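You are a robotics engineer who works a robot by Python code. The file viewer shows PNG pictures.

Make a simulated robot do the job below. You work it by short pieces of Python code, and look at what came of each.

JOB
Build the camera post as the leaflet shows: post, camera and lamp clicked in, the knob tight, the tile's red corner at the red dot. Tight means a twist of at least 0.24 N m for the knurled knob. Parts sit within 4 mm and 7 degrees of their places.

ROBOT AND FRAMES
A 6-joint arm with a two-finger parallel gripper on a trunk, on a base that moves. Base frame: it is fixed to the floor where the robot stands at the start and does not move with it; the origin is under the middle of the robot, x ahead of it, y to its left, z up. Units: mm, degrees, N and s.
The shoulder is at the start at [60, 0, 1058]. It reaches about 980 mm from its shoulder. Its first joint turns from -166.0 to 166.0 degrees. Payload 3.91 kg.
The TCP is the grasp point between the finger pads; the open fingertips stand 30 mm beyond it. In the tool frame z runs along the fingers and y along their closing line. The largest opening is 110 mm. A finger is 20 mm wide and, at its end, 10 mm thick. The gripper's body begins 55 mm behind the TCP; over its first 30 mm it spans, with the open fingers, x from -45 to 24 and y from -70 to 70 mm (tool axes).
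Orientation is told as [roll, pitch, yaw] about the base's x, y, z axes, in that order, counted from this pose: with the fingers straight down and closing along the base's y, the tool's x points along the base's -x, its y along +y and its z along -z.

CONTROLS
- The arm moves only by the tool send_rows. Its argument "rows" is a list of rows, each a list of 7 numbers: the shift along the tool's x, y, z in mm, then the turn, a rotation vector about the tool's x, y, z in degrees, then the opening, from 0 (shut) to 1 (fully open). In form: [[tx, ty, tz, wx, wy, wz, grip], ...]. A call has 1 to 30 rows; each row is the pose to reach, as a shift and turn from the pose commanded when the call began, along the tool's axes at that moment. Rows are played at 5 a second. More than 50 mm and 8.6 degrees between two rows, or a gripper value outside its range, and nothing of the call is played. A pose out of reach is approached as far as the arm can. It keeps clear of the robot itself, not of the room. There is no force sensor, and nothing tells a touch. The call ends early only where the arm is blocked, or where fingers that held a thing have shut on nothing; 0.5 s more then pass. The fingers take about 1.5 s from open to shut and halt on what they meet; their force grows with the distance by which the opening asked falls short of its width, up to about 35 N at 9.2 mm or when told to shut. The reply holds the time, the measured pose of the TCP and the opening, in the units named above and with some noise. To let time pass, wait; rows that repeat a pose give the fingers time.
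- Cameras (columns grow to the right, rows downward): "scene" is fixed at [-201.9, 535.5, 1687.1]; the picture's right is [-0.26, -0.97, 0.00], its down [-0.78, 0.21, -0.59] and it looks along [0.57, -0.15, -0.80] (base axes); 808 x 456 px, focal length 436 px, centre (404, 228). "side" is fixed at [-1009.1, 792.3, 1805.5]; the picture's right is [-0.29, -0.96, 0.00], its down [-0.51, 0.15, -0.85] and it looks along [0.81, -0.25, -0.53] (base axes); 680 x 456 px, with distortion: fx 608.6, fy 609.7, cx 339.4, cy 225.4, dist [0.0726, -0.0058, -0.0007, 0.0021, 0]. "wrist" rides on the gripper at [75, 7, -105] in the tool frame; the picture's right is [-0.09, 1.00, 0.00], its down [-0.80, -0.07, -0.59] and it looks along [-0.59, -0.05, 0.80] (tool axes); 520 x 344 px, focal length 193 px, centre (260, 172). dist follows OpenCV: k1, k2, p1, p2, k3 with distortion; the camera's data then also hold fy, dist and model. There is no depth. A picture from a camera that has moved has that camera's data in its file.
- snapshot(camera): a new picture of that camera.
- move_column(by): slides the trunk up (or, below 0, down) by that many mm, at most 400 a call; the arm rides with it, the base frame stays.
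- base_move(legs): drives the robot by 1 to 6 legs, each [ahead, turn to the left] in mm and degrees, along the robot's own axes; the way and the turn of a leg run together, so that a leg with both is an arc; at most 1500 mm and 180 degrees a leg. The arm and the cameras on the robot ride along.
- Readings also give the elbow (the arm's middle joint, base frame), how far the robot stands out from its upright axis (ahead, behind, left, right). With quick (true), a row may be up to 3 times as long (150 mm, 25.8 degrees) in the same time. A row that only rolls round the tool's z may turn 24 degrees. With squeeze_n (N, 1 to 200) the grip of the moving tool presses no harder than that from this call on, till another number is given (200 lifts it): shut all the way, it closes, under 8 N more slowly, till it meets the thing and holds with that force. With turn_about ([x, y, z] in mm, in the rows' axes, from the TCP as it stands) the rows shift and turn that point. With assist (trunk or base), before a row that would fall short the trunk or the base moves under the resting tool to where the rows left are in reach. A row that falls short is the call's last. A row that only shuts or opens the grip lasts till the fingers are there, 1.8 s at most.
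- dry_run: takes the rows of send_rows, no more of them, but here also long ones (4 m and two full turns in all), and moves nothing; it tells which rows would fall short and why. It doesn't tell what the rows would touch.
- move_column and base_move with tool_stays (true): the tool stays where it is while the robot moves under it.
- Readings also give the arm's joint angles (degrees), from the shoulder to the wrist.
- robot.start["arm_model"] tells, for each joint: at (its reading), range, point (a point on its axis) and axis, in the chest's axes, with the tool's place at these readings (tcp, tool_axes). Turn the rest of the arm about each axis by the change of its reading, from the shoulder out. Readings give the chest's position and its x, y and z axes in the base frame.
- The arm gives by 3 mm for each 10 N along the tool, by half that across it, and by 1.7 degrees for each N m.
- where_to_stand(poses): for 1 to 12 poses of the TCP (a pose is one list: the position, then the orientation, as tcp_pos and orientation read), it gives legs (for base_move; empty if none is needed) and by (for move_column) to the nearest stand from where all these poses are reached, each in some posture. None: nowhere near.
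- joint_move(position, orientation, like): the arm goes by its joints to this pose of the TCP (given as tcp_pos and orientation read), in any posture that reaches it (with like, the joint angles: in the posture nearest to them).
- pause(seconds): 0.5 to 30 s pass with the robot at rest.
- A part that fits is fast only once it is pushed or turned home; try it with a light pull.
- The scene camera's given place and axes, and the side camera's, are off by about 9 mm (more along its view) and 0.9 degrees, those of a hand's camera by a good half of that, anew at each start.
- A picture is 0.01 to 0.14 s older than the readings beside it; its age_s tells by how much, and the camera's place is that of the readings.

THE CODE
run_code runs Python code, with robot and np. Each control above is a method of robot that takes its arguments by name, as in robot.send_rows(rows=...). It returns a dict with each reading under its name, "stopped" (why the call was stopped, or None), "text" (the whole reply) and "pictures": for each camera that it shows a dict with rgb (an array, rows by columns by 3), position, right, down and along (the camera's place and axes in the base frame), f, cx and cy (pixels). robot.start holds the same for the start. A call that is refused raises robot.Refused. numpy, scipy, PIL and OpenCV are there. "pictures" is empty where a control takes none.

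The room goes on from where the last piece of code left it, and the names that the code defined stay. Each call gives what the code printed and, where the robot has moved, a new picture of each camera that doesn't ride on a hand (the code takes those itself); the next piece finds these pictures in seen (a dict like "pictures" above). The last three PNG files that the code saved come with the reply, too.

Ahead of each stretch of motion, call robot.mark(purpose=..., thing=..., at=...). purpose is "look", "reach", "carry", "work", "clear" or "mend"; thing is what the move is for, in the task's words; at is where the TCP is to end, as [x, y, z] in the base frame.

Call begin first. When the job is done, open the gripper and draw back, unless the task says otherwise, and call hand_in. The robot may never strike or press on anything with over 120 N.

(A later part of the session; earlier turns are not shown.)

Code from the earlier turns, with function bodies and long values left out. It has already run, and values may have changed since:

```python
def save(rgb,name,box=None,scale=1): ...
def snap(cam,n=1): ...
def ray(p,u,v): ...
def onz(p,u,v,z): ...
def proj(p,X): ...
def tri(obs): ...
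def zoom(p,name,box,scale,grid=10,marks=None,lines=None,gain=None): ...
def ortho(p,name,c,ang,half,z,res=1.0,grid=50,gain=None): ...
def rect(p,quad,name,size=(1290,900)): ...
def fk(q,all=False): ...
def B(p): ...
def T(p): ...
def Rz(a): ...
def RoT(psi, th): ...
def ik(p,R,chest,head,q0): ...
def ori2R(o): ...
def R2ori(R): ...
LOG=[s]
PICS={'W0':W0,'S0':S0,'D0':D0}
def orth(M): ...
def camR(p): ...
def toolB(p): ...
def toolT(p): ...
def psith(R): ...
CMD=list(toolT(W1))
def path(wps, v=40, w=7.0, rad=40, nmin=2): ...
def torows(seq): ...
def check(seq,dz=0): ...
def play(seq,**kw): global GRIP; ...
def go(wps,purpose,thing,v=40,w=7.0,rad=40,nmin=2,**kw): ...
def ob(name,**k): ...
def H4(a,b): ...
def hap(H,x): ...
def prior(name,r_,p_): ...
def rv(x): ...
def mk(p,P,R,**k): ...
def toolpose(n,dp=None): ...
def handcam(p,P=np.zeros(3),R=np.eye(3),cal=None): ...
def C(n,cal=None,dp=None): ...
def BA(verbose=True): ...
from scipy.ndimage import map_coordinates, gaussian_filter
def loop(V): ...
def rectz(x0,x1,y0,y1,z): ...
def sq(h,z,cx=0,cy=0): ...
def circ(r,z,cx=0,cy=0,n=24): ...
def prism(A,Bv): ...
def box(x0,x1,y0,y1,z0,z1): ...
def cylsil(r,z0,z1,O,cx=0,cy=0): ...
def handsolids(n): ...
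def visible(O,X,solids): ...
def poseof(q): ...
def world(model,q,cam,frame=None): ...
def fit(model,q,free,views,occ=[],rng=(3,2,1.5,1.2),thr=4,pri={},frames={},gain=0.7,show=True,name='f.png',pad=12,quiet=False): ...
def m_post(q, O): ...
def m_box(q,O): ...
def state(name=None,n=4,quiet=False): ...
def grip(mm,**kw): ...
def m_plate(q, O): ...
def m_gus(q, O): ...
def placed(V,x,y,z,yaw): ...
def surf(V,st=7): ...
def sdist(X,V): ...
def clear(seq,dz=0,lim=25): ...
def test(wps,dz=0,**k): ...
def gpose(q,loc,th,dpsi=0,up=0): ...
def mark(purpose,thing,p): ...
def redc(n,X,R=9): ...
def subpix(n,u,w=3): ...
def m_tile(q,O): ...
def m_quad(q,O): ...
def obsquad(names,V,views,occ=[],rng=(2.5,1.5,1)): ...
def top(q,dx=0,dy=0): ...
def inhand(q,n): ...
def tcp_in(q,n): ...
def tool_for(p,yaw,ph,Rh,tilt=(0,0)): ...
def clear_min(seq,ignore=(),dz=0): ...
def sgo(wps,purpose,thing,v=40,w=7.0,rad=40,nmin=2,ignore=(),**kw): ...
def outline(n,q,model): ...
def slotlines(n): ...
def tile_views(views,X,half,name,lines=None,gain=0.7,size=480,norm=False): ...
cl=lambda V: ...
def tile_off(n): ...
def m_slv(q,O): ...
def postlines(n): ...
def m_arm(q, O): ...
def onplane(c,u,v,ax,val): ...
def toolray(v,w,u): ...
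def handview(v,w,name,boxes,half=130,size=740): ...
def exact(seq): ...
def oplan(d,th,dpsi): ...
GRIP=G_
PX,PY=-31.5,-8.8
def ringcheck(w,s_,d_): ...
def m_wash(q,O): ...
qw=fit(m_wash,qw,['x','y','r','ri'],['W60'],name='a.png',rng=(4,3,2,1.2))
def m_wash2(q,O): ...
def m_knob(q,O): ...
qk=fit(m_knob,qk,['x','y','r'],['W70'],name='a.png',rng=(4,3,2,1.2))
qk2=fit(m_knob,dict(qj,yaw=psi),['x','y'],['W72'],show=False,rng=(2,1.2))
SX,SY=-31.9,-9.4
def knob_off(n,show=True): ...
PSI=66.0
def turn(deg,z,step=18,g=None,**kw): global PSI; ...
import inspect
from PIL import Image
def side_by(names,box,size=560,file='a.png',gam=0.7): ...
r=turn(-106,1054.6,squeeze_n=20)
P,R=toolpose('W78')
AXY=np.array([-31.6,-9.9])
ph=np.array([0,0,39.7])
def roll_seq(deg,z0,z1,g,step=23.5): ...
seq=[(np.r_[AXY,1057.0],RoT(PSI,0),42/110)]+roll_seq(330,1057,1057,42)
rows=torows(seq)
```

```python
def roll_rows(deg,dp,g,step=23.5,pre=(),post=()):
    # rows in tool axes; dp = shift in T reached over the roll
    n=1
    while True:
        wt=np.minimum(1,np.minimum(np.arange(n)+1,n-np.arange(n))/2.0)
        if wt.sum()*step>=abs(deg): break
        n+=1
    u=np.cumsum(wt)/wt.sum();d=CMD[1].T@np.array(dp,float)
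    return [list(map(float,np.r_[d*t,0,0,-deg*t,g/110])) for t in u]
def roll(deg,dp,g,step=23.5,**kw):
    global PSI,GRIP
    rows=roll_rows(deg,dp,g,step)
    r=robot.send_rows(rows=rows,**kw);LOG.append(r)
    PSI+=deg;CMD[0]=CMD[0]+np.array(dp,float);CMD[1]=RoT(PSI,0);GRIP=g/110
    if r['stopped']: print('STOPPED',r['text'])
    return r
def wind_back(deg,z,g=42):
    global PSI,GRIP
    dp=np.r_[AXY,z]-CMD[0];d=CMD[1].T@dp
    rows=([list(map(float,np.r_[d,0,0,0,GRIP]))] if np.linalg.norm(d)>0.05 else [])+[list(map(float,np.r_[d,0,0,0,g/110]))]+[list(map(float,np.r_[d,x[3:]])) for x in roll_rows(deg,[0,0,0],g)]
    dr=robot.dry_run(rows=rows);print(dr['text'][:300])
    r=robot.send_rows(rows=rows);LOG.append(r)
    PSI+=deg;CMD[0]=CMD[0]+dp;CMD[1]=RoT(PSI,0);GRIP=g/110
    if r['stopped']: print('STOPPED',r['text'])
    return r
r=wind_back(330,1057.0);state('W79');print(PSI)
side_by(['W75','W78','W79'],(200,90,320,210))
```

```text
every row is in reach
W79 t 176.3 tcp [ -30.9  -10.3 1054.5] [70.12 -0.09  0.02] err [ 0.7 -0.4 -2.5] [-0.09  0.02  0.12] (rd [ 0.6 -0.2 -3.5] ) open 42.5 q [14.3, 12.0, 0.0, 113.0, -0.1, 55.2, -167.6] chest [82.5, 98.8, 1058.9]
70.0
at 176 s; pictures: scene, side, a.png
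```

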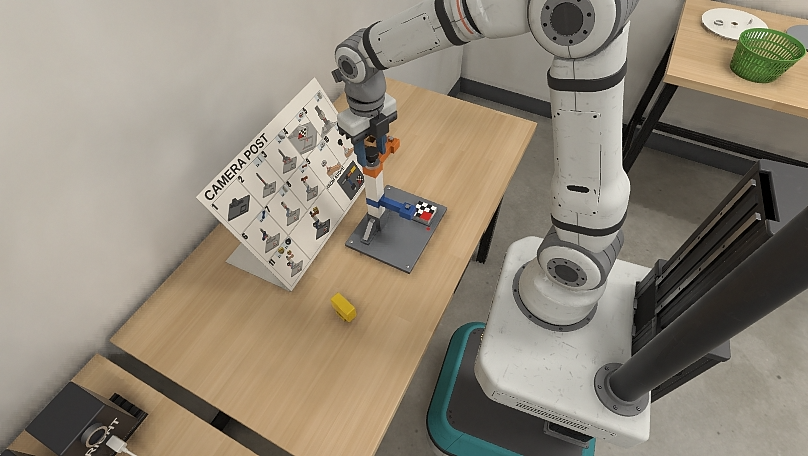

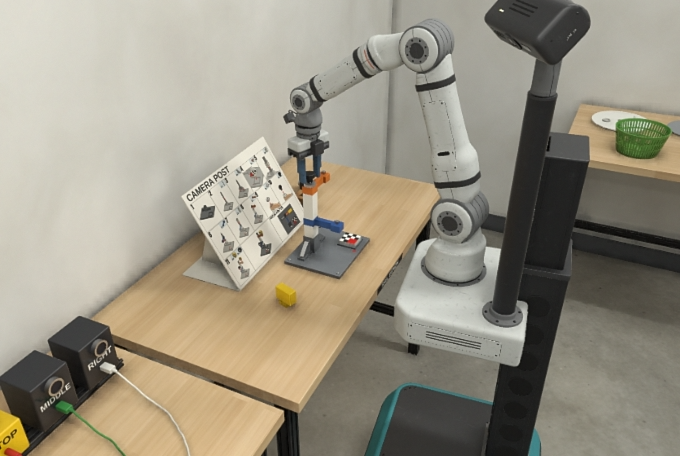

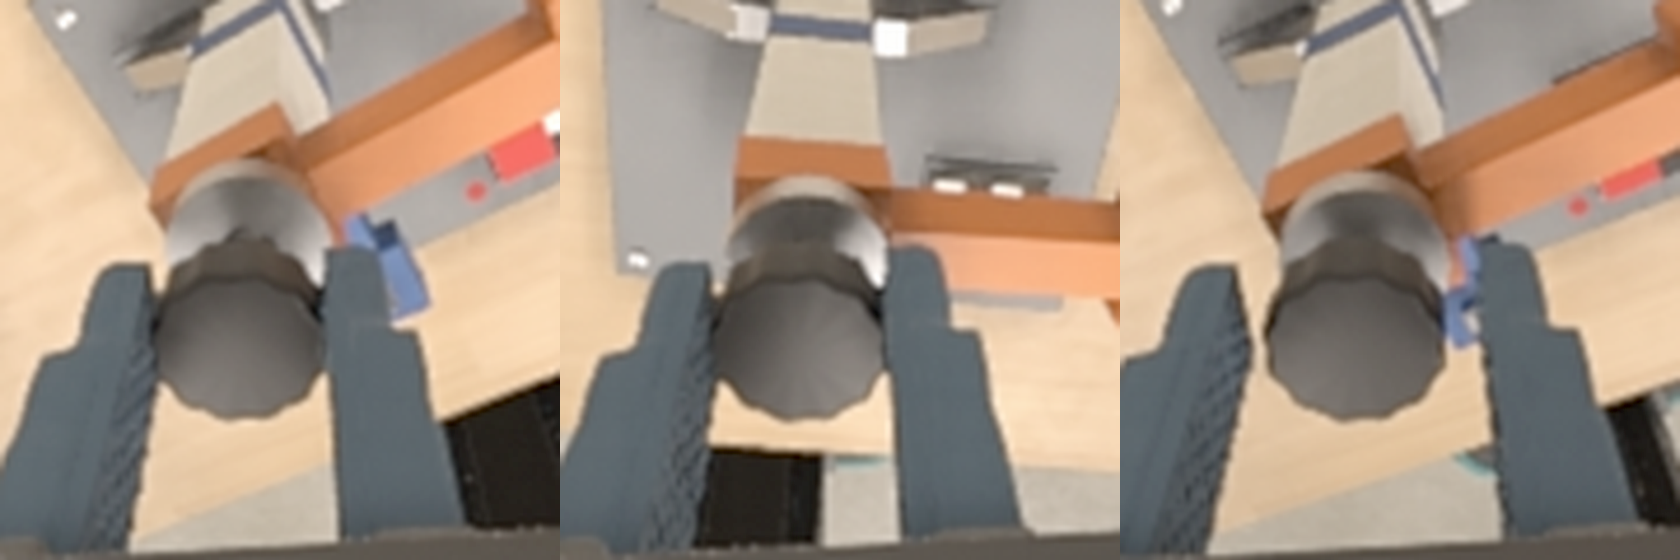

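```python
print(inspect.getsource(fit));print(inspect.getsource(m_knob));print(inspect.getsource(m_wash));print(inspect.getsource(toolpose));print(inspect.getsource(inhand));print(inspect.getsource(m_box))
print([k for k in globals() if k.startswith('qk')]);print(qw)
state('W80');
```

```text
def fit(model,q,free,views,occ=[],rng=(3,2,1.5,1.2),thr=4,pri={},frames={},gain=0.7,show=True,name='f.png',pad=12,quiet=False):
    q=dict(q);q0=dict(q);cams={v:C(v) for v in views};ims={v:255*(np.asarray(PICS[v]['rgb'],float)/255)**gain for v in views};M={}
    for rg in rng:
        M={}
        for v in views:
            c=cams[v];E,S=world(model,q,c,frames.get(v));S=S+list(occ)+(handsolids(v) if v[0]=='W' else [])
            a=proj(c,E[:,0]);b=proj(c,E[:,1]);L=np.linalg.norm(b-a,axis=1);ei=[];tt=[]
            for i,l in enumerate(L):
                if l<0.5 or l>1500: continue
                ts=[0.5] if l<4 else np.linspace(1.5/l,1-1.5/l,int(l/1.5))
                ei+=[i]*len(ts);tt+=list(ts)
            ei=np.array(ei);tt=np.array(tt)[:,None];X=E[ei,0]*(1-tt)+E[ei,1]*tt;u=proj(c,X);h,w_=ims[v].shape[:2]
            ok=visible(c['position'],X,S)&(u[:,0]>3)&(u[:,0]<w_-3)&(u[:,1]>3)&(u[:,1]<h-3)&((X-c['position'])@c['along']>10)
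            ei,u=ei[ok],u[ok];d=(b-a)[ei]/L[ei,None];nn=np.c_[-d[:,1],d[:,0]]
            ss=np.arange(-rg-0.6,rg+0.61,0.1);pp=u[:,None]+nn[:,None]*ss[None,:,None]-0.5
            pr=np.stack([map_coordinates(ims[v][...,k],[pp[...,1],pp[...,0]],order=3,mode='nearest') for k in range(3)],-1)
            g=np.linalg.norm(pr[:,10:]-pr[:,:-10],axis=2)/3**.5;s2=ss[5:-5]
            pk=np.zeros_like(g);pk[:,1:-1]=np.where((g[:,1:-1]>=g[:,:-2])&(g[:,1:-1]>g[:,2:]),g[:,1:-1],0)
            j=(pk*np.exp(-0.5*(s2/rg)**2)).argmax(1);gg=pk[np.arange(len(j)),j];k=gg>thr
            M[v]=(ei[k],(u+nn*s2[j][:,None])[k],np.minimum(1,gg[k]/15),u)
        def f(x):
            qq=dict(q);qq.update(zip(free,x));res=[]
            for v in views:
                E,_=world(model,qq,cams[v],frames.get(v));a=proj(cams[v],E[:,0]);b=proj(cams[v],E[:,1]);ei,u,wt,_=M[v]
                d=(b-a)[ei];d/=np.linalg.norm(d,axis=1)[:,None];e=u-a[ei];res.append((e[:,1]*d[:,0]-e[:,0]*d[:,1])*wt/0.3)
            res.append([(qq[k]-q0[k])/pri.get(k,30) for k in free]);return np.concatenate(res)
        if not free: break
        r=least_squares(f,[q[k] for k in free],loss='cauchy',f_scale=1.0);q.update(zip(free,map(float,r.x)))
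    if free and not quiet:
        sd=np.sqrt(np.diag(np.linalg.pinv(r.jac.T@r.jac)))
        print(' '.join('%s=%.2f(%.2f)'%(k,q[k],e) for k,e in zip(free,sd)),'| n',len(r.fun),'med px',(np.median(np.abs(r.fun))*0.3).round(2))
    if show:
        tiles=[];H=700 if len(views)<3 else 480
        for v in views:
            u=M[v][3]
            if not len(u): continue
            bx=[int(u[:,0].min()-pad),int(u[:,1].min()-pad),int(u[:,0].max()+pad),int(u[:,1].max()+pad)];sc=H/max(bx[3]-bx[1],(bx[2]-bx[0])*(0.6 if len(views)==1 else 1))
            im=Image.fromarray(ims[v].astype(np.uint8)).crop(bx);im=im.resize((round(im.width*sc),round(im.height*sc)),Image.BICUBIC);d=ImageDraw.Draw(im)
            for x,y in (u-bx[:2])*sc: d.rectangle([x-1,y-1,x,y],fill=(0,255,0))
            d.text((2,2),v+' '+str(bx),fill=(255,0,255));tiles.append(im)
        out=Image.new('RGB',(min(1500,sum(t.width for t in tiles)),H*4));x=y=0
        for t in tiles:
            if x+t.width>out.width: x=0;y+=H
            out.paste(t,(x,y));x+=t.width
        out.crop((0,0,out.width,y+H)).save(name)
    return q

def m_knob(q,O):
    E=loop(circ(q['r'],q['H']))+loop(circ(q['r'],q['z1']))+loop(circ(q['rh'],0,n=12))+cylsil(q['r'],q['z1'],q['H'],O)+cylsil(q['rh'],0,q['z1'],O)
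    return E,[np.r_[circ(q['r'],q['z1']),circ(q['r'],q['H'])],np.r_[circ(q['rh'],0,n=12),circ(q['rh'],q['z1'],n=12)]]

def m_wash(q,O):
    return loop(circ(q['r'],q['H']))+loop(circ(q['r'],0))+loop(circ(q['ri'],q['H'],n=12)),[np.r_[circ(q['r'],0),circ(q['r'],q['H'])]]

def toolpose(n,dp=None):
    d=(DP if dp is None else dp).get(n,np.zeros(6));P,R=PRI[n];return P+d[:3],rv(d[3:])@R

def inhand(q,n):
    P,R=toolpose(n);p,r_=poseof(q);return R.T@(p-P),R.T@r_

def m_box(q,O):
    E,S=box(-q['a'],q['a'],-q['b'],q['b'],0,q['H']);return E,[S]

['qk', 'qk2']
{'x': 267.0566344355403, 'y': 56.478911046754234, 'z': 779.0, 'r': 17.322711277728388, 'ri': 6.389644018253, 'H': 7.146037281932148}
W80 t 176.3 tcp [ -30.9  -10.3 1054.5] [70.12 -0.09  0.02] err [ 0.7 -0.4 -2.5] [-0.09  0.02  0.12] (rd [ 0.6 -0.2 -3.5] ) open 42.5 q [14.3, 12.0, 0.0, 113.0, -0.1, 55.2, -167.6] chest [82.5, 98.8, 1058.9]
at 176 s; pictures: none, as the robot has not moved
```

```python
print(qk,qk2)
def knob_h(n,show=False,name='b.png'):
    q=fit(m_knob,dict(qk2,x=AXY[0],y=AXY[1],z=1017.0),['x','y','z'],[n],rng=(2,1.5,1),show=show,name=name)
    ft=np.array([q['x'],q['y'],q['z']])
    w=fit(m_wash,dict(qw,x=SX,y=SY-0.7,z=1006.8),['x','y'],[n],occ=[np.r_[circ(17.3,13),circ(17.3,27)]+ft,np.r_[circ(9.5,0),circ(9.5,14)]+ft],name='c.png',rng=(2,1.5,1),show=show)
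    P,R=toolpose(n);print(n,'in hand',(R.T@(ft-P)).round(2))
    return q
for n in ['W75','W76','W77','W78']: knob_h(n)
knob_h('W79',True)
```

```text
{'x': -415.27879835388393, 'y': -132.1919872651507, 'z': 779.0, 'yaw': 0, 'r': 15.855015566177045, 'H': 25.207914308608967, 'z1': 15.006608887452526, 'rh': 7.579961448403731} {'x': -413.7122980784755, 'y': -132.08499874395105, 'z': 779.0, 'yaw': np.float64(35.47423724438995), 'r': 15.434264654346672, 'H': 26.936788068669788, 'z1': 15.449527111019748, 'rh': 8.010412732004502}
x=-30.40(0.27) y=-8.18(0.44) z=1022.95(0.75) | n 70 med px 0.2
x=-30.83(0.11) y=-10.56(0.11) | n 59 med px 0.2
W75 in hand [ 1.5  -0.07 39.96]
x=-32.99(0.24) y=-9.37(0.27) z=1018.47(0.56) | n 97 med px 0.33
x=-32.26(0.12) y=-9.39(0.09) | n 53 med px 0.14
W76 in hand [-1.77 -0.45 41.97]
x=-30.53(0.31) y=-10.42(0.11) z=1016.22(0.50) | n 92 med px 0.3
x=-29.94(0.16) y=-10.35(0.12) | n 55 med px 0.36
W77 in hand [-1.51 -0.12 41.42]
x=-32.01(0.10) y=-10.22(0.34) z=1017.23(0.52) | n 97 med px 0.25
x=-30.94(0.12) y=-11.63(0.10) | n 52 med px 0.28
W78 in hand [-0.98 -0.33 40.24]
x=-30.85(0.14) y=-8.94(0.23) z=1017.02(0.39) | n 100 med px 0.21
x=-30.98(0.09) y=-10.20(0.10) | n 58 med px 0.26
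W79 in hand [ 1.33 -0.43 37.43]
at 176 s; pictures: b.png, c.png
```

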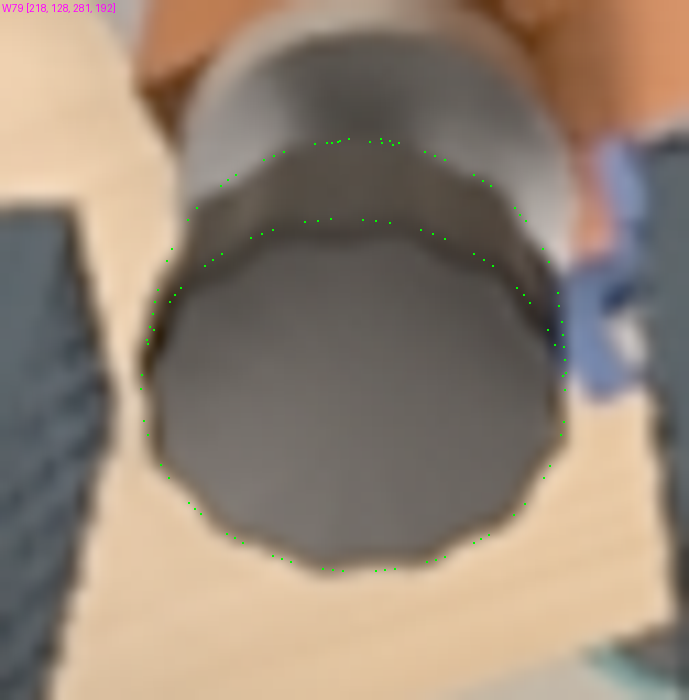

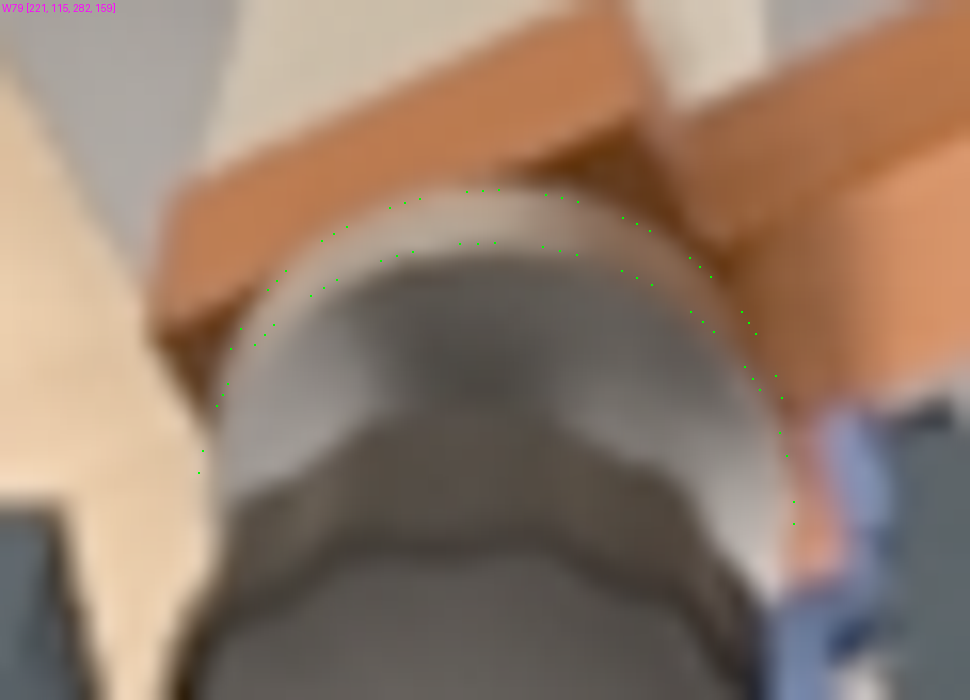

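```python
r=grip(0,squeeze_n=20);state('W81');
P,R=toolpose('W81');dz=min(0,(P[2]-CMD[0][2]))*0.6-1.0;print('dz',dz)
r=roll(-330,[0,0,dz],0,step=20);print(r['stopped'],r['orientation'],r['joint angles']);state('W82');
side_by(['W78','W81','W82'],(200,90,320,210))
```

```text
W81 t 178.1 tcp [ -31.2  -10.2 1054.1] [70.1  -0.09  0.03] err [ 0.4 -0.3 -2.9] [-0.09  0.    0.1 ] (rd [ 0.3 -0.1 -3.8] ) open 30.4 q [14.3, 12.0, 0.0, 113.0, -0.1, 55.1, -167.5] chest [82.3, 98.9, 1058.8]
dz -2.7113251460868013
None [0.0, 0.3, -122.4] [14.4, 11.9, 0.0, 113.3, 0.1, 54.5, 162.6]
W82 t 182.1 tcp [ -31.   -10.3 1054.5] [99.68  0.3   0.01] err [ 0.6 -0.4  0.3] [ 0.3   0.04 -0.32] (rd [0.5 0.2 0.2] ) open 30.4 q [14.4, 11.9, 0.0, 113.3, 0.1, 54.5, 162.6] chest [82.3, 99.0, 1058.9]
at 182 s; pictures: scene, side, a.png
```

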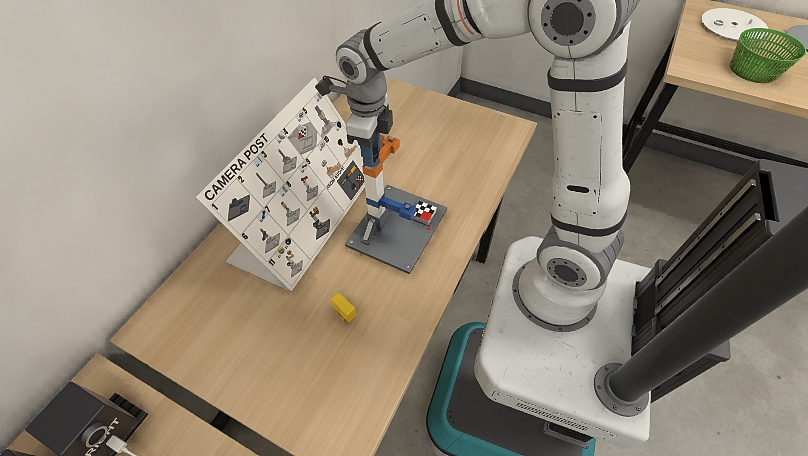

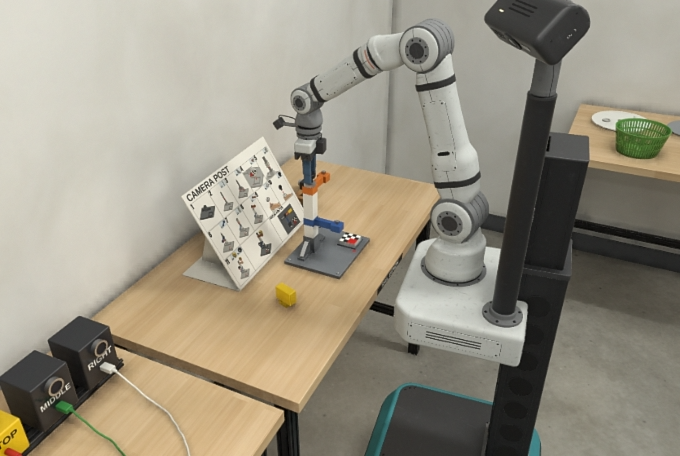

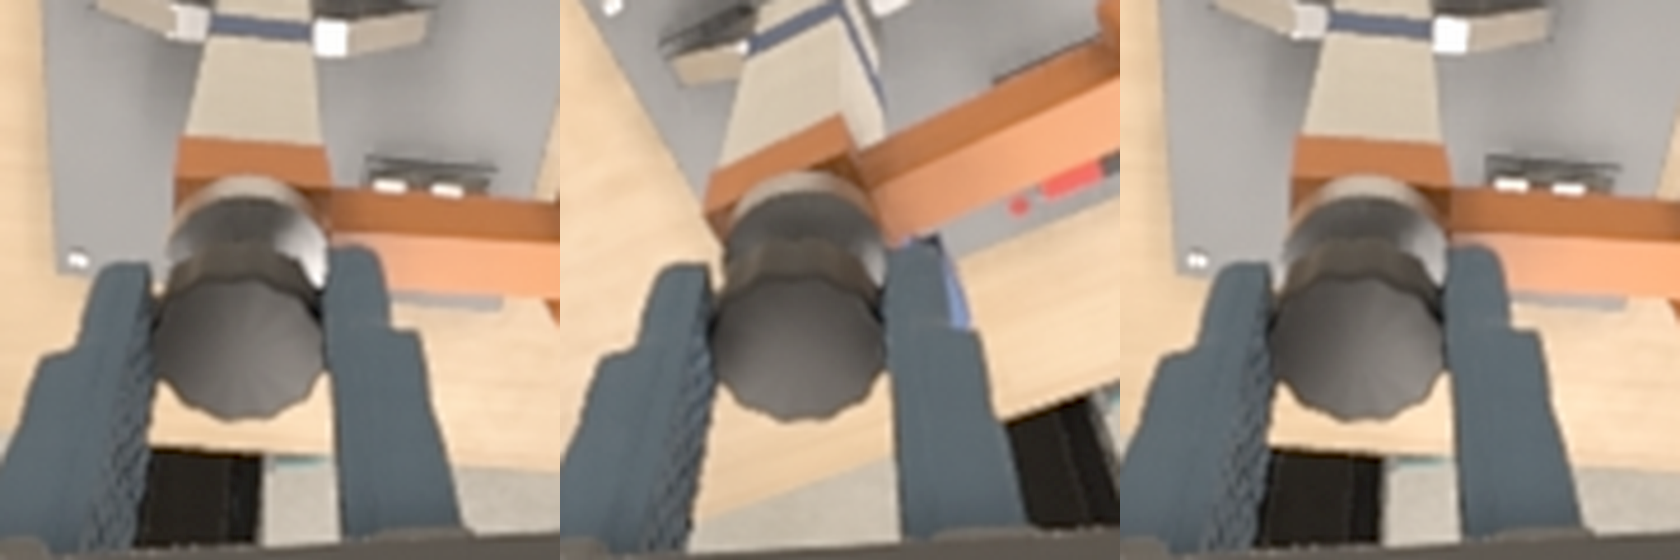

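```python
def topview(n,z,half=24,s=12,ctr=None):
    c=C(n);P,R=toolpose(n);ctr=P[:2] if ctr is None else ctr
    g=(np.arange(-half*s,half*s)+0.5)/s;xx,yy=np.meshgrid(g,g)
    # picture right = tool y, picture up = tool x
    X=np.c_[ctr[0]+xx.ravel()*R[0,1]-yy.ravel()*R[0,0],ctr[1]+xx.ravel()*R[1,1]-yy.ravel()*R[1,0],np.full(xx.size,z)]
    u=proj(c,X)-0.5;im=255*(PICS[n]['rgb']/255)**0.6
    return np.stack([map_coordinates(im[...,k],[u[:,1],u[:,0]],order=3,mode='nearest') for k in range(3)],-1).reshape(xx.shape+(3,))
def rib_phase(n,z):
    tv=topview(n,z).mean(2);s=12;c=np.array([24*s,24*s],float)
    A=np.radians(np.arange(-62,63,1.5));rr=np.arange(11,21,0.05);rad=[]
    for a in A:
        pr=map_coordinates(tv,[c[1]+rr*s*np.cos(a),c[0]+rr*s*np.sin(a)],order=1);g=np.gradient(pr);rad.append(rr[g.argmax()])
    rad=np.array(rad);M=np.c_[np.ones_like(A),np.cos(A),np.sin(A),np.cos(12*A),np.sin(12*A)]
    x=np.linalg.lstsq(M,rad,rcond=None)[0];return np.degrees(np.arctan2(x[4],x[3]))/12,np.hypot(x[3],x[4]),x[:3].round(2),np.std(M@x-rad)
zs={'W74':None,'W75':1049.5,'W76':1047,'W77':1044.3,'W78':1044,'W79':1044,'W81':1044,'W82':1043.5};tl=[]
for n,z in zs.items():
    if z is None: z=toolpose(n)[0][2]-13.4
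    print(n,psith(toolpose(n)[1])[0],rib_phase(n,z));tl.append(topview(n,z,s=8))
Image.fromarray(np.clip(np.vstack([np.hstack(tl[:4]),np.hstack(tl[4:])]),0,255).astype(np.uint8)).save('a.png')
```

```text
W74 66.13 (np.float64(13.434777033448048), np.float64(0.3387432877539645), array([15.15,  0.94, -0.24]), np.float64(0.1218690855397114))
W75 66.09 (np.float64(13.324208696197934), np.float64(0.3425253185661381), array([15.16,  0.87, -0.26]), np.float64(0.1189779602243746))
W76 -44.29 (np.float64(13.487652198261161), np.float64(0.3906020914852384), array([14.78,  1.26, -0.16]), np.float64(0.14674646871139543))
W77 -154.24 (np.float64(14.483755272474987), np.float64(0.35567935798609757), array([14.96,  0.8 , -0.04]), np.float64(0.11371226346279839))
W78 99.89 (np.float64(13.943307288985574), np.float64(0.3541344012807067), array([14.87,  1.43,  0.1 ]), np.float64(0.11447245036839145))
W79 70.12 (np.float64(11.924532443117235), np.float64(0.3196364763039278), array([15.32, -1.41, -0.5 ]), np.float64(0.12471263216518862))
W81 70.1 (np.float64(14.22347619010044), np.float64(0.37793963824959254), array([15.37, -1.47, -0.08]), np.float64(0.1587652608110437))
W82 99.68 (np.float64(14.111253632250834), np.float64(0.4165837284324954), array([15.29, -0.78,  0.08]), np.float64(0.10814273263475087))
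at 182 s; pictures: a.png
```

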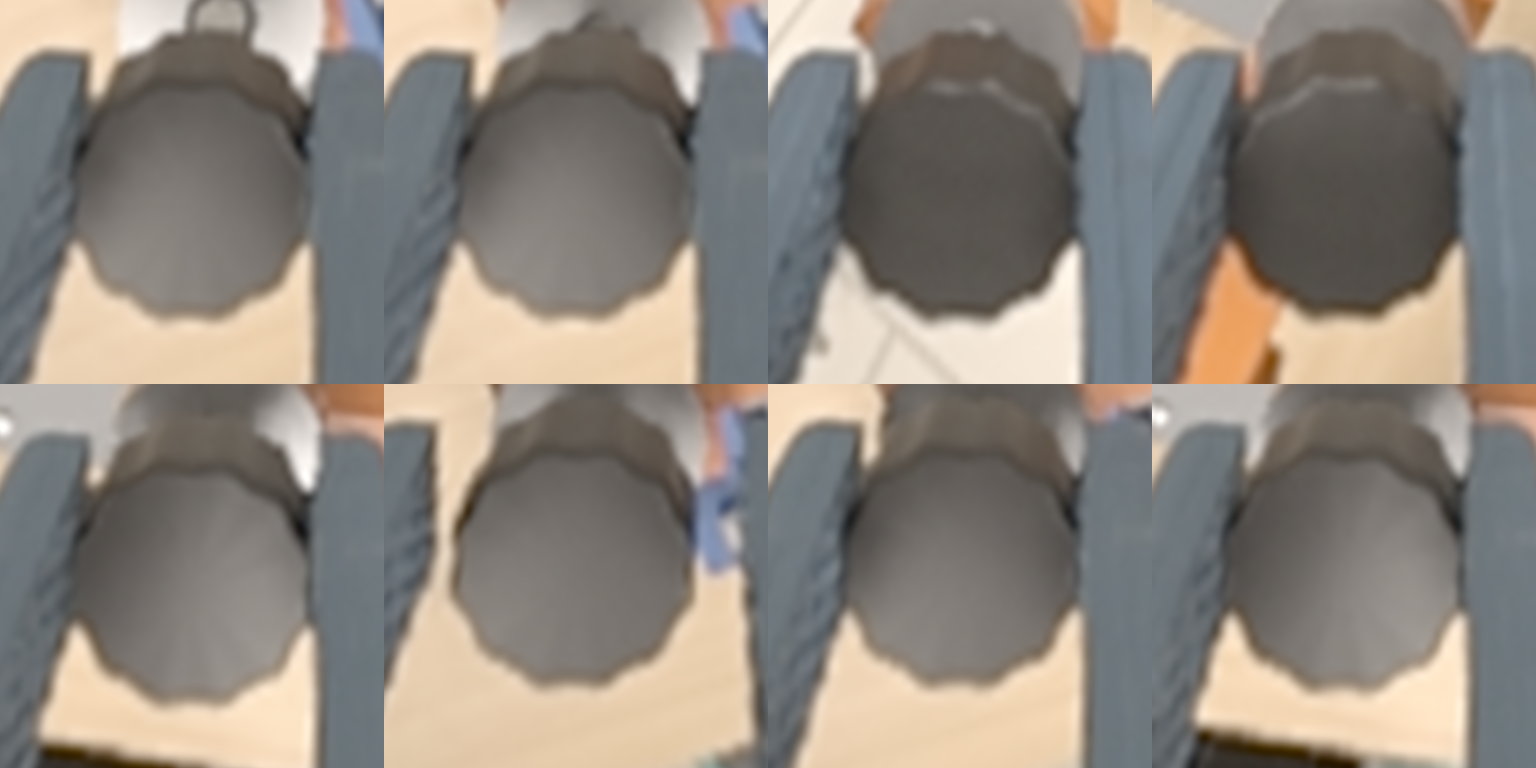

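```python
def knob_rel(n):
    P,R=toolpose(n);ft=np.r_[P[:2],1016.5]
    occ=[np.r_[circ(17.3,13),circ(17.3,28)]+ft,np.r_[circ(9.5,0),circ(9.5,14)]+ft]
    w=fit(m_wash,dict(qw,x=SX,y=SY-0.7,z=1005.6),['x','y'],[n],occ=occ,rng=(2,1.5,1),show=False,quiet=True)
    o=fit(m_box,dict(x=PX,y=PY,z=983.7,yaw=0,a=16,b=16,H=22),['x','y','yaw'],[n],occ=occ+[np.r_[circ(18.5,1005.7),circ(18.5,1014)]+[w['x'],w['y'],0],np.array(box(15,100,-11,11,983,1007)[1])+[PX,PY,0]],rng=(2,1.5,1),show=False,quiet=True)
    res=[]
    for ref in (w,o):
        e=[]
        for z in (1042,1045):
            x=rib_phase(n,z)[2];far=P[:2]-(x[0]+x[1])*R[:2,0];e.append((np.array([ref['x'],ref['y']])-far)@R[:2,0])
        res.append(1042+3*(15.2-e[0])/(e[1]-e[0]))
    print(n,'tcp',P.round(2),'wash',round(w['x'],2),round(w['y'],2),'ring',round(o['x'],2),round(o['y'],2),round(o['yaw'],1),'knob top',np.round(res,2))
for n in ['W75','W76','W77','W78','W79','W81','W82']: knob_rel(n)
```

```text
W75 tcp [ -30.82   -9.84 1062.9 ] wash -31.09 -10.9 ring -30.57 -10.54 0.7 knob top [1050.85 1051.84]
W76 tcp [ -31.99  -11.08 1060.43] wash -32.52 -8.99 ring -33.06 -9.09 -0.4 knob top [1045.74 1045.33]
W77 tcp [ -31.83  -10.97 1057.64] wash -29.73 -10.09 ring -30.32 -10.9 -0.9 knob top [1042.12 1043.25]
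W78 tcp [ -31.89   -9.43 1057.48] wash -31.3 -8.78 ring -31.37 -11.39 0.9 knob top [1046.1  1042.79]
W79 tcp [ -30.89  -10.28 1054.45] wash -31.19 -10.61 ring -30.85 -10.29 0.8 knob top [1041.87 1042.39]
W81 tcp [ -31.24  -10.18 1054.15] wash -30.91 -11.03 ring -30.61 -10.28 0.8 knob top [1041.55 1042.54]
W82 tcp [ -31.01  -10.26 1054.55] wash -32.93 -10.58 ring -30.89 -10.86 1.1 knob top [1042.63 1041.86]
at 182 s; pictures: none, as the robot has not moved
```

```python
rows=roll_rows(-7,[0,0,0],0,step=20);dr=robot.dry_run(rows=rows);print(rows,dr['text'])
if 'every row' in dr['text']:
    r=roll(-7,[0,0,0],0,step=20);print(r['stopped'],r['orientation'],r['joint angles']);state('W83');print(rib_phase('W83',1043.5))
```

```text
[[0.0, 0.0, 0.0, 0.0, 0.0, 7.0, 0.0]] every row is in reach
None [0.1, 0.2, -129.1] [14.4, 11.8, 0.0, 113.4, 0.0, 54.4, 169.5]
W83 t 182.7 tcp [ -31.3   -9.4 1054.3] [92.92  0.24  0.12] err [0.3 0.5 0. ] [ 0.25 -0.11 -0.08] (rd [0.4 0.2 0.2] ) open 30.4 q [14.4, 11.8, 0.0, 113.4, 0.0, 54.4, 169.5] chest [82.3, 99.0, 1058.9]
(np.float64(14.2529656580466), np.float64(0.41253932637039525), array([15.34, -1.03,  0.13]), np.float64(0.12683080574248046))
at 183 s; pictures: scene, side
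```

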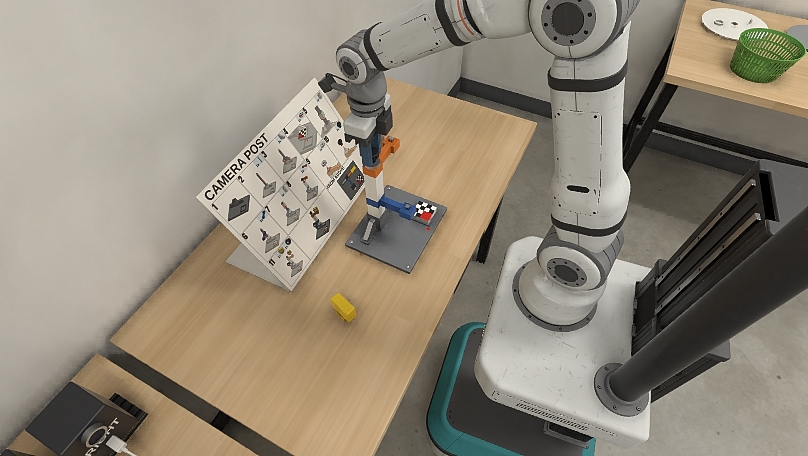

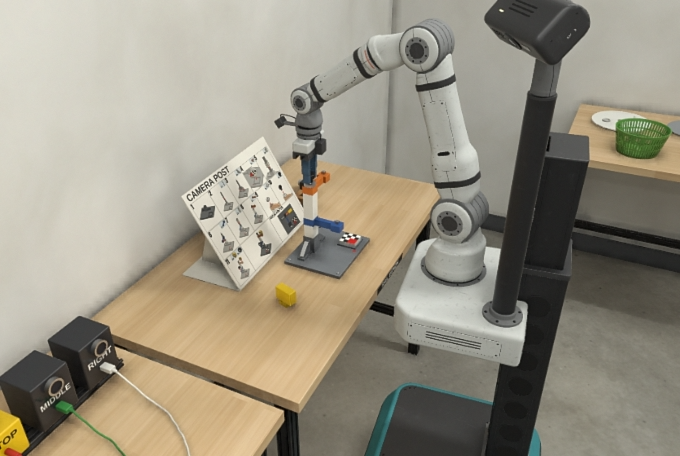

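```python
r=wind_back(330,CMD[0][2]);state('W84');knob_rel('W84')
r=grip(0,squeeze_n=20);state('W85');print(rib_phase('W85',1043)[0]);knob_rel('W85')
r=roll(-165,[0,0,-1.2],0,step=20);print(r['orientation']);state('W86');f=rib_phase('W86',1043)[0];print(f);knob_rel('W86')
if abs((f-14.2+15)%30-15)<2:
    r=roll(-165,[0,0,-0.8],0,step=20);print(r['orientation']);state('W87');f=rib_phase('W87',1043)[0];print(f);knob_rel('W87')
    side_by(['W83','W86','W87'],(200,90,320,210))
```

```text
every row is in reach
W84 t 186.7 tcp [ -31.2  -10.4 1054.7] [63.26 -0.17  0.11] err [ 0.4 -0.5  0.4] [-0.21 -0.02  0.26] (rd [ 0.5 -0.1  0.4] ) open 42.3 q [14.3, 12.1, 0.0, 113.1, 0.0, 55.1, -160.8] chest [82.4, 98.8, 1058.9]
W84 tcp [ -31.19  -10.41 1054.69] wash -32.06 -10.63 ring -31.57 -10.26 0.4 knob top [1041.57 1042.26]
W85 t 188.1 tcp [ -31.1  -10.2 1054.7] [63.18  0.02 -0.18] err [ 0.5 -0.3  0.4] [0.1  0.15 0.18] (rd [ 0.4 -0.1  0.2] ) open 30.6 q [14.4, 11.9, 0.0, 113.3, 0.3, 54.7, -160.9] chest [82.3, 98.9, 1058.9]
11.943185676080553
W85 tcp [ -31.06  -10.17 1054.73] wash -31.1 -10.67 ring -30.64 -10.12 0.6 knob top [1041.62 1042.51]
[-0.1, -0.4, 36.1]
W86 t 190.5 tcp [ -30.5   -9.2 1054. ] [-101.9    -0.34   -0.07] err [1.1 0.7 0.9] [ 0.32 -0.14  0.1 ] (rd [1.1 1.  0.8] ) open 30.6 q [14.3, 12.0, 0.0, 113.2, -0.1, 54.4, 4.5] chest [82.6, 99.0, 1058.9]
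12.726921106926598
W86 tcp [ -30.52   -9.18 1053.99] wash -32.02 -10.16 ring -30.4 -9.38 -0.7 knob top [1042.72 1041.33]
[-0.1, 0.0, -129.3]
W87 t 192.9 tcp [ -31.3  -11.1 1052.9] [92.74  0.1  -0.08] err [ 0.3 -1.2  0.6] [ 0.1   0.09 -0.26] (rd [ 0.6 -1.5  0.3] ) open 30.6 q [14.4, 11.9, 0.0, 113.5, 0.1, 54.5, 169.7] chest [82.6, 98.9, 1058.8]
12.925045961224319
W87 tcp [ -31.26  -11.14 1052.92] wash -30.81 -11.83 ring -31.12 -11.03 0.8 knob top [1039.45 1040.47]
at 193 s; pictures: scene, side, a.png
```

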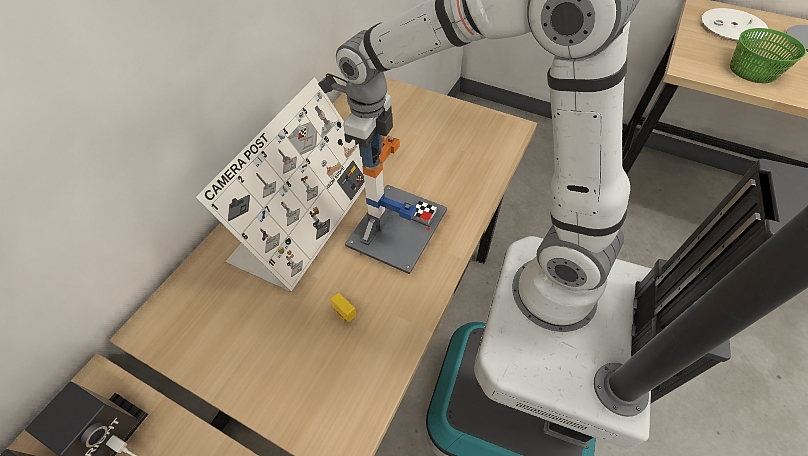

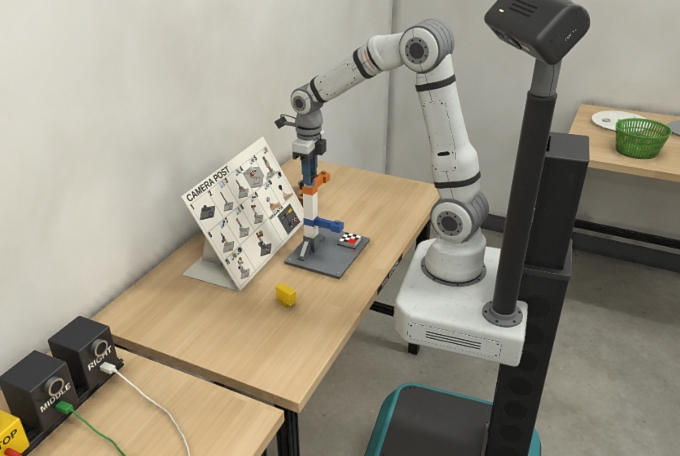

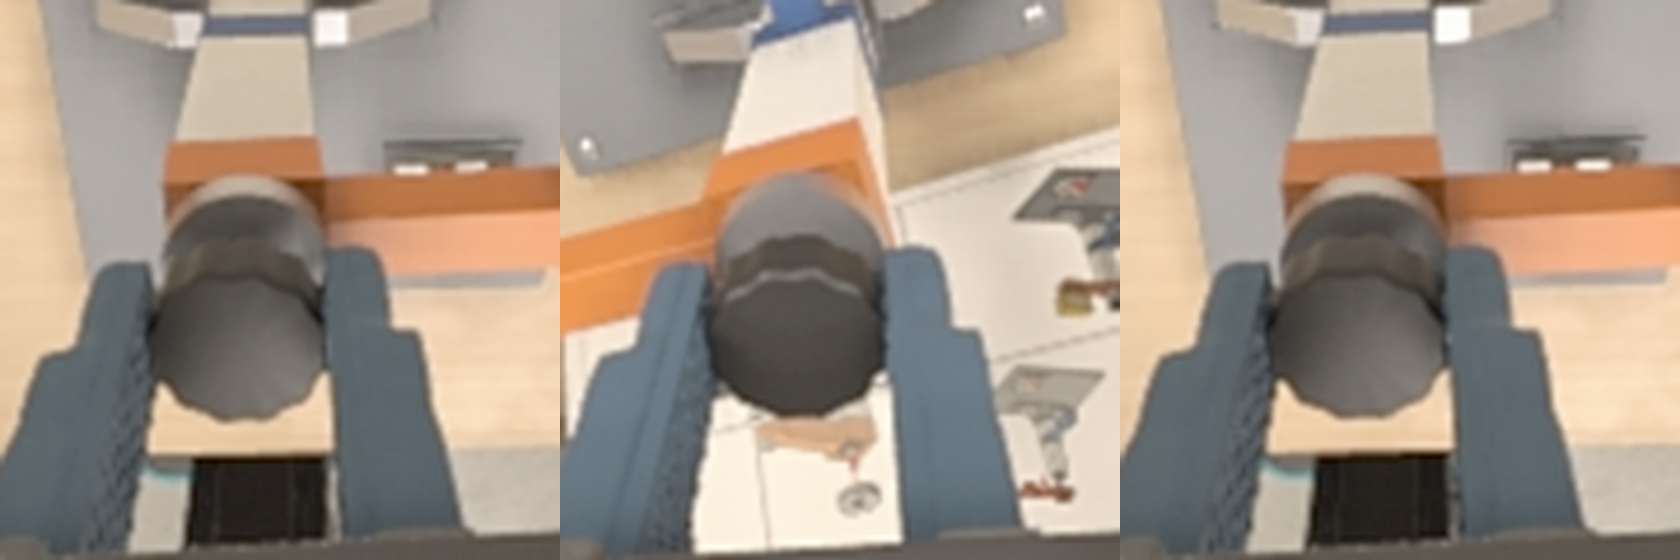

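```python
r=wind_back(330,CMD[0][2]);state('W88');knob_rel('W88')
r=grip(0,squeeze_n=20);state('W89');f0=rib_phase('W89',1041)[0];print(f0);knob_rel('W89')
k=90;names=['W89']
for i in range(3):
    r=roll(-105,[0,0,-0.6],0,step=18);n='W%d'%k;k+=1;print(r['stopped'],r['orientation'],r['joint angles'][-1],r['opening']);state(n);f=rib_phase(n,1041)[0];print('phase',f);knob_rel(n);names.append(n)
    lag=(psith(toolpose(n)[1])[0]-PSI+180)%360-180
    if r['stopped'] or abs((f-f0+15)%30-15)>2.2 or lag>0.45: break
side_by(names[-3:],(200,90,320,210))
```

```text
every row is in reach
W88 t 197.1 tcp [ -31.8  -12.1 1052.2] [62.93  0.08  0.11] err [-0.2 -2.2 -0. ] [ 0.02 -0.13 -0.07] (rd [-0.7 -1.7  0.5] ) open 42.7 q [14.2, 12.1, 0.0, 113.6, -0.1, 54.4, -160.3] chest [82.3, 98.6, 1058.9]
W88 tcp [ -31.85  -12.05 1052.24] wash -31.93 -11.5 ring -31.33 -11.01 0.5 knob top [1040.4 1041.3]
W89 t 198.2 tcp [ -31.9  -11.6 1052.5] [63.17  0.09  0.1 ] err [-0.3 -1.7  0.2] [ 0.04 -0.13  0.17] (rd [-0.6 -1.2  0.8] ) open 30.6 q [14.2, 12.0, 0.0, 113.5, -0.1, 54.4, -160.5] chest [82.3, 98.9, 1058.9]
12.487255226029353
W89 tcp [ -31.87  -11.65 1052.52] wash -31.67 -11.99 ring -31.22 -11.25 0.8 knob top [1040.11 1041.2 ]
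None [0.0, -0.3, 96.0] -55.8 30.5
W90 t 200.0 tcp [ -32.6   -8.4 1051.6] [-41.96  -0.31   0.03] err [-1.   1.5 -0.1] [0.18 0.25 0.04] (rd [-1.4  2.2 -0.7] ) open 30.5 q [14.3, 12.2, 0.0, 113.3, 0.4, 54.3, -55.8] chest [82.5, 99.2, 1058.9]
phase 14.366828117242635
W90 tcp [ -32.64   -8.44 1051.6 ] wash -31.86 -8.6 ring -32.22 -8.75 -0.8 knob top [1039.53 1039.27]
None [0.3, -0.2, -9.0] 49.4 30.5
W91 t 201.7 tcp [ -30.    -9.1 1051.7] [-146.96   -0.18    0.23] err [1.6 0.8 0.6] [ 0.29 -0.02  0.04] (rd [1.2 1.1 0.6] ) open 30.5 q [14.4, 12.3, 0.0, 113.3, -0.1, 54.1, 49.4] chest [82.6, 98.7, 1058.9]
phase 12.633984323607967
W91 tcp [ -30.03   -9.11 1051.69] wash -32.59 -10.52 ring -30.42 -9.53 -0.2 knob top [1042.88 1039.43]
None [0.1, -0.1, -113.8] 154.5 30.5
W92 t 203.4 tcp [ -31.6  -10.3 1050.6] [108.2   -0.09   0.1 ] err [ 0.  -0.4  0.1] [-0.05 -0.13  0.2 ] (rd [-0.3 -0.8 -0.4] ) open 30.5 q [14.3, 12.2, 0.0, 113.5, -0.2, 54.3, 154.5] chest [82.3, 98.6, 1058.9]
phase 13.157770667901085
W92 tcp [ -31.59  -10.35 1050.6 ] wash -31.14 -10.71 ring -31.37 -9.88 0.7 knob top [1049.75 1047.69]
at 203 s; pictures: scene, side, a.png
```

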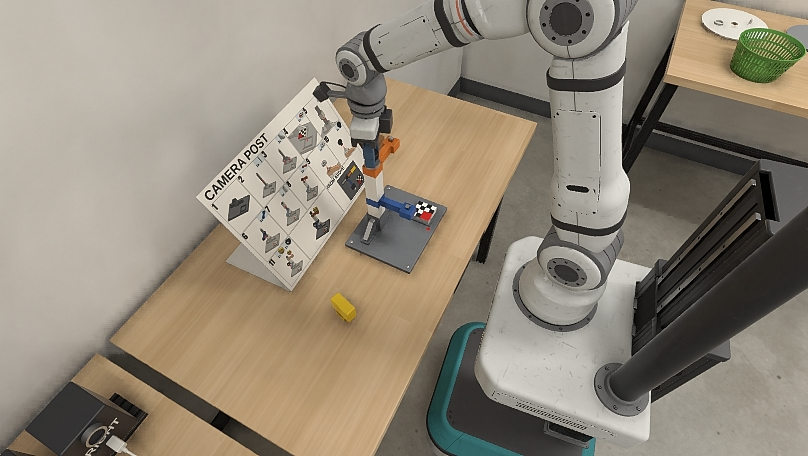

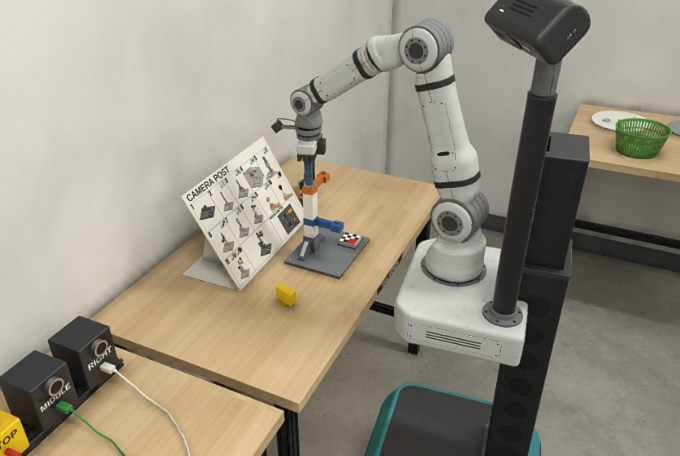

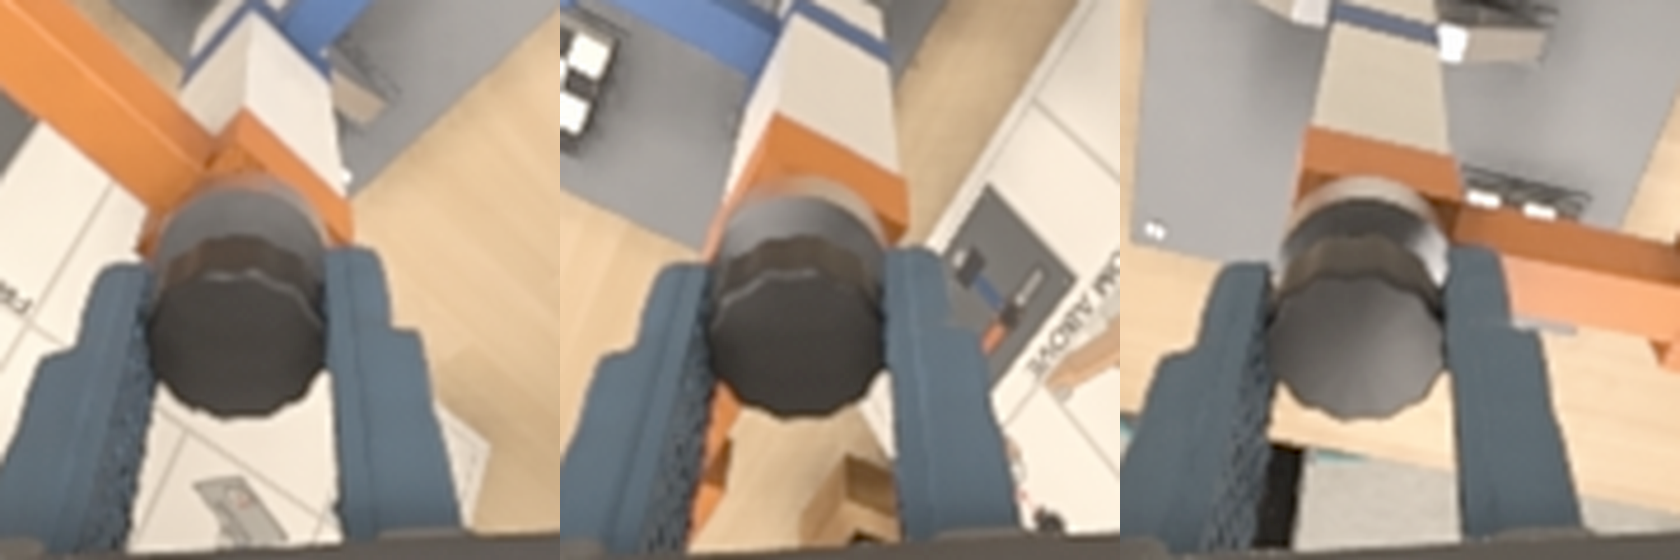

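```python
def stage(deg,dz,step=18,**kw):
    global k
    r=roll(deg,[0,0,dz],0,step=step,**kw);n='W%d'%k;k+=1;print(r['stopped'],r['orientation'],r['joint angles'][-1],r['opening']);state(n);f=rib_phase(n,1039);names.append(n)
    lag=(psith(toolpose(n)[1])[0]-PSI+180)%360-180;print('   phase %.1f amp %.2f rms %.2f lag %.2f'%(f[0],f[1],f[3],lag))
    return bool(r['stopped']) or abs((f[0]-13.2+15)%30-15)>2.2 or lag>0.45
hit=stage(-15,-0.1)
if not hit:
    r=wind_back(330,CMD[0][2]);r=grip(0,squeeze_n=20);n='W%d'%k;k+=1;state(n);print(rib_phase(n,1039)[0]);knob_rel(n);names.append(n)
    for i in range(4):
        if stage(-75,-0.4): break
side_by(names[-3:],(200,90,320,210));print(names)
```

```text
None [0.1, -0.1, -129.1] 169.8 30.5
W93 t 204.2 tcp [ -31.9  -11.3 1050.2] [92.89 -0.07  0.17] err [-0.3 -1.4 -0.2] [-0.06 -0.18 -0.11] (rd [-0.6 -0.8 -0.3] ) open 30.5 q [14.3, 12.2, 0.0, 113.5, -0.2, 54.4, 169.8] chest [82.2, 98.7, 1058.9]
   phase 13.2 amp 0.36 rms 0.12 lag -0.11
every row is in reach
W94 t 209.5 tcp [ -31.9  -10.3 1050.1] [62.97  0.1  -0.17] err [-0.3 -0.4 -0.3] [ 0.17  0.1  -0.03] (rd [-0.5  0.1 -0.8] ) open 30.2 q [14.3, 12.3, 0.0, 113.5, 0.1, 54.1, -160.5] chest [82.2, 98.7, 1058.9]
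11.643021862626606
W94 tcp [ -31.95  -10.25 1050.1 ] wash -32.39 -10.98 ring -31.71 -10.59 0.8 knob top [1038.9  1039.73]
None [-0.1, 0.1, 125.9] -85.4 30.2
W95 t 211.1 tcp [ -32.3   -9.5 1050.3] [-12.08   0.07  -0.13] err [-0.7  0.4  0.3] [ 0.11 -0.09 -0.08] (rd [-0.8  0.3  1. ] ) open 30.2 q [14.3, 12.3, 0.0, 113.5, 0.0, 54.0, -85.4] chest [82.5, 99.1, 1058.8]
   phase 12.2 amp 0.36 rms 0.15 lag -0.08
None [-0.2, -0.5, 51.0] -10.4 30.2
W96 t 212.7 tcp [ -31.9  -10.5 1050.3] [-86.96  -0.47  -0.15] err [-0.3 -0.6  0.7] [ 0.48 -0.12  0.05] (rd [-0.3  0.5  1.2] ) open 30.2 q [14.3, 12.1, 0.0, 113.8, 0.0, 53.5, -10.4] chest [82.7, 99.1, 1058.9]
   phase 11.7 amp 0.31 rms 0.14 lag 0.04
None [0.1, -0.1, -24.0] 64.6 30.2
W97 t 214.3 tcp [ -31.3   -9.2 1049.5] [-161.99   -0.08    0.13] err [0.3 0.7 0.3] [ 0.15 -0.04  0.  ] (rd [0.4 0.5 0.7] ) open 30.2 q [14.3, 12.4, 0.0, 113.5, -0.1, 54.0, 64.6] chest [82.6, 98.9, 1058.8]
   phase 12.6 amp 0.37 rms 0.09 lag 0.01
None [0.2, 0.1, -98.4] 139.1 30.4
W98 t 215.8 tcp [ -31.3  -10.2 1050.1] [123.54   0.05   0.16] err [ 0.3 -0.3  1.4] [ 0.13 -0.1   0.54] (rd [ 0.3 -0.2  1. ] ) open 30.4 q [14.3, 12.3, 0.0, 113.6, -0.1, 54.0, 139.1] chest [82.4, 98.8, 1058.9]
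   phase -7.8 amp 0.35 rms 0.12 lag 0.54
['W89', 'W90', 'W91', 'W92', 'W93', 'W94', 'W95', 'W96', 'W97', 'W98']
at 216 s; pictures: scene, side, a.png
```

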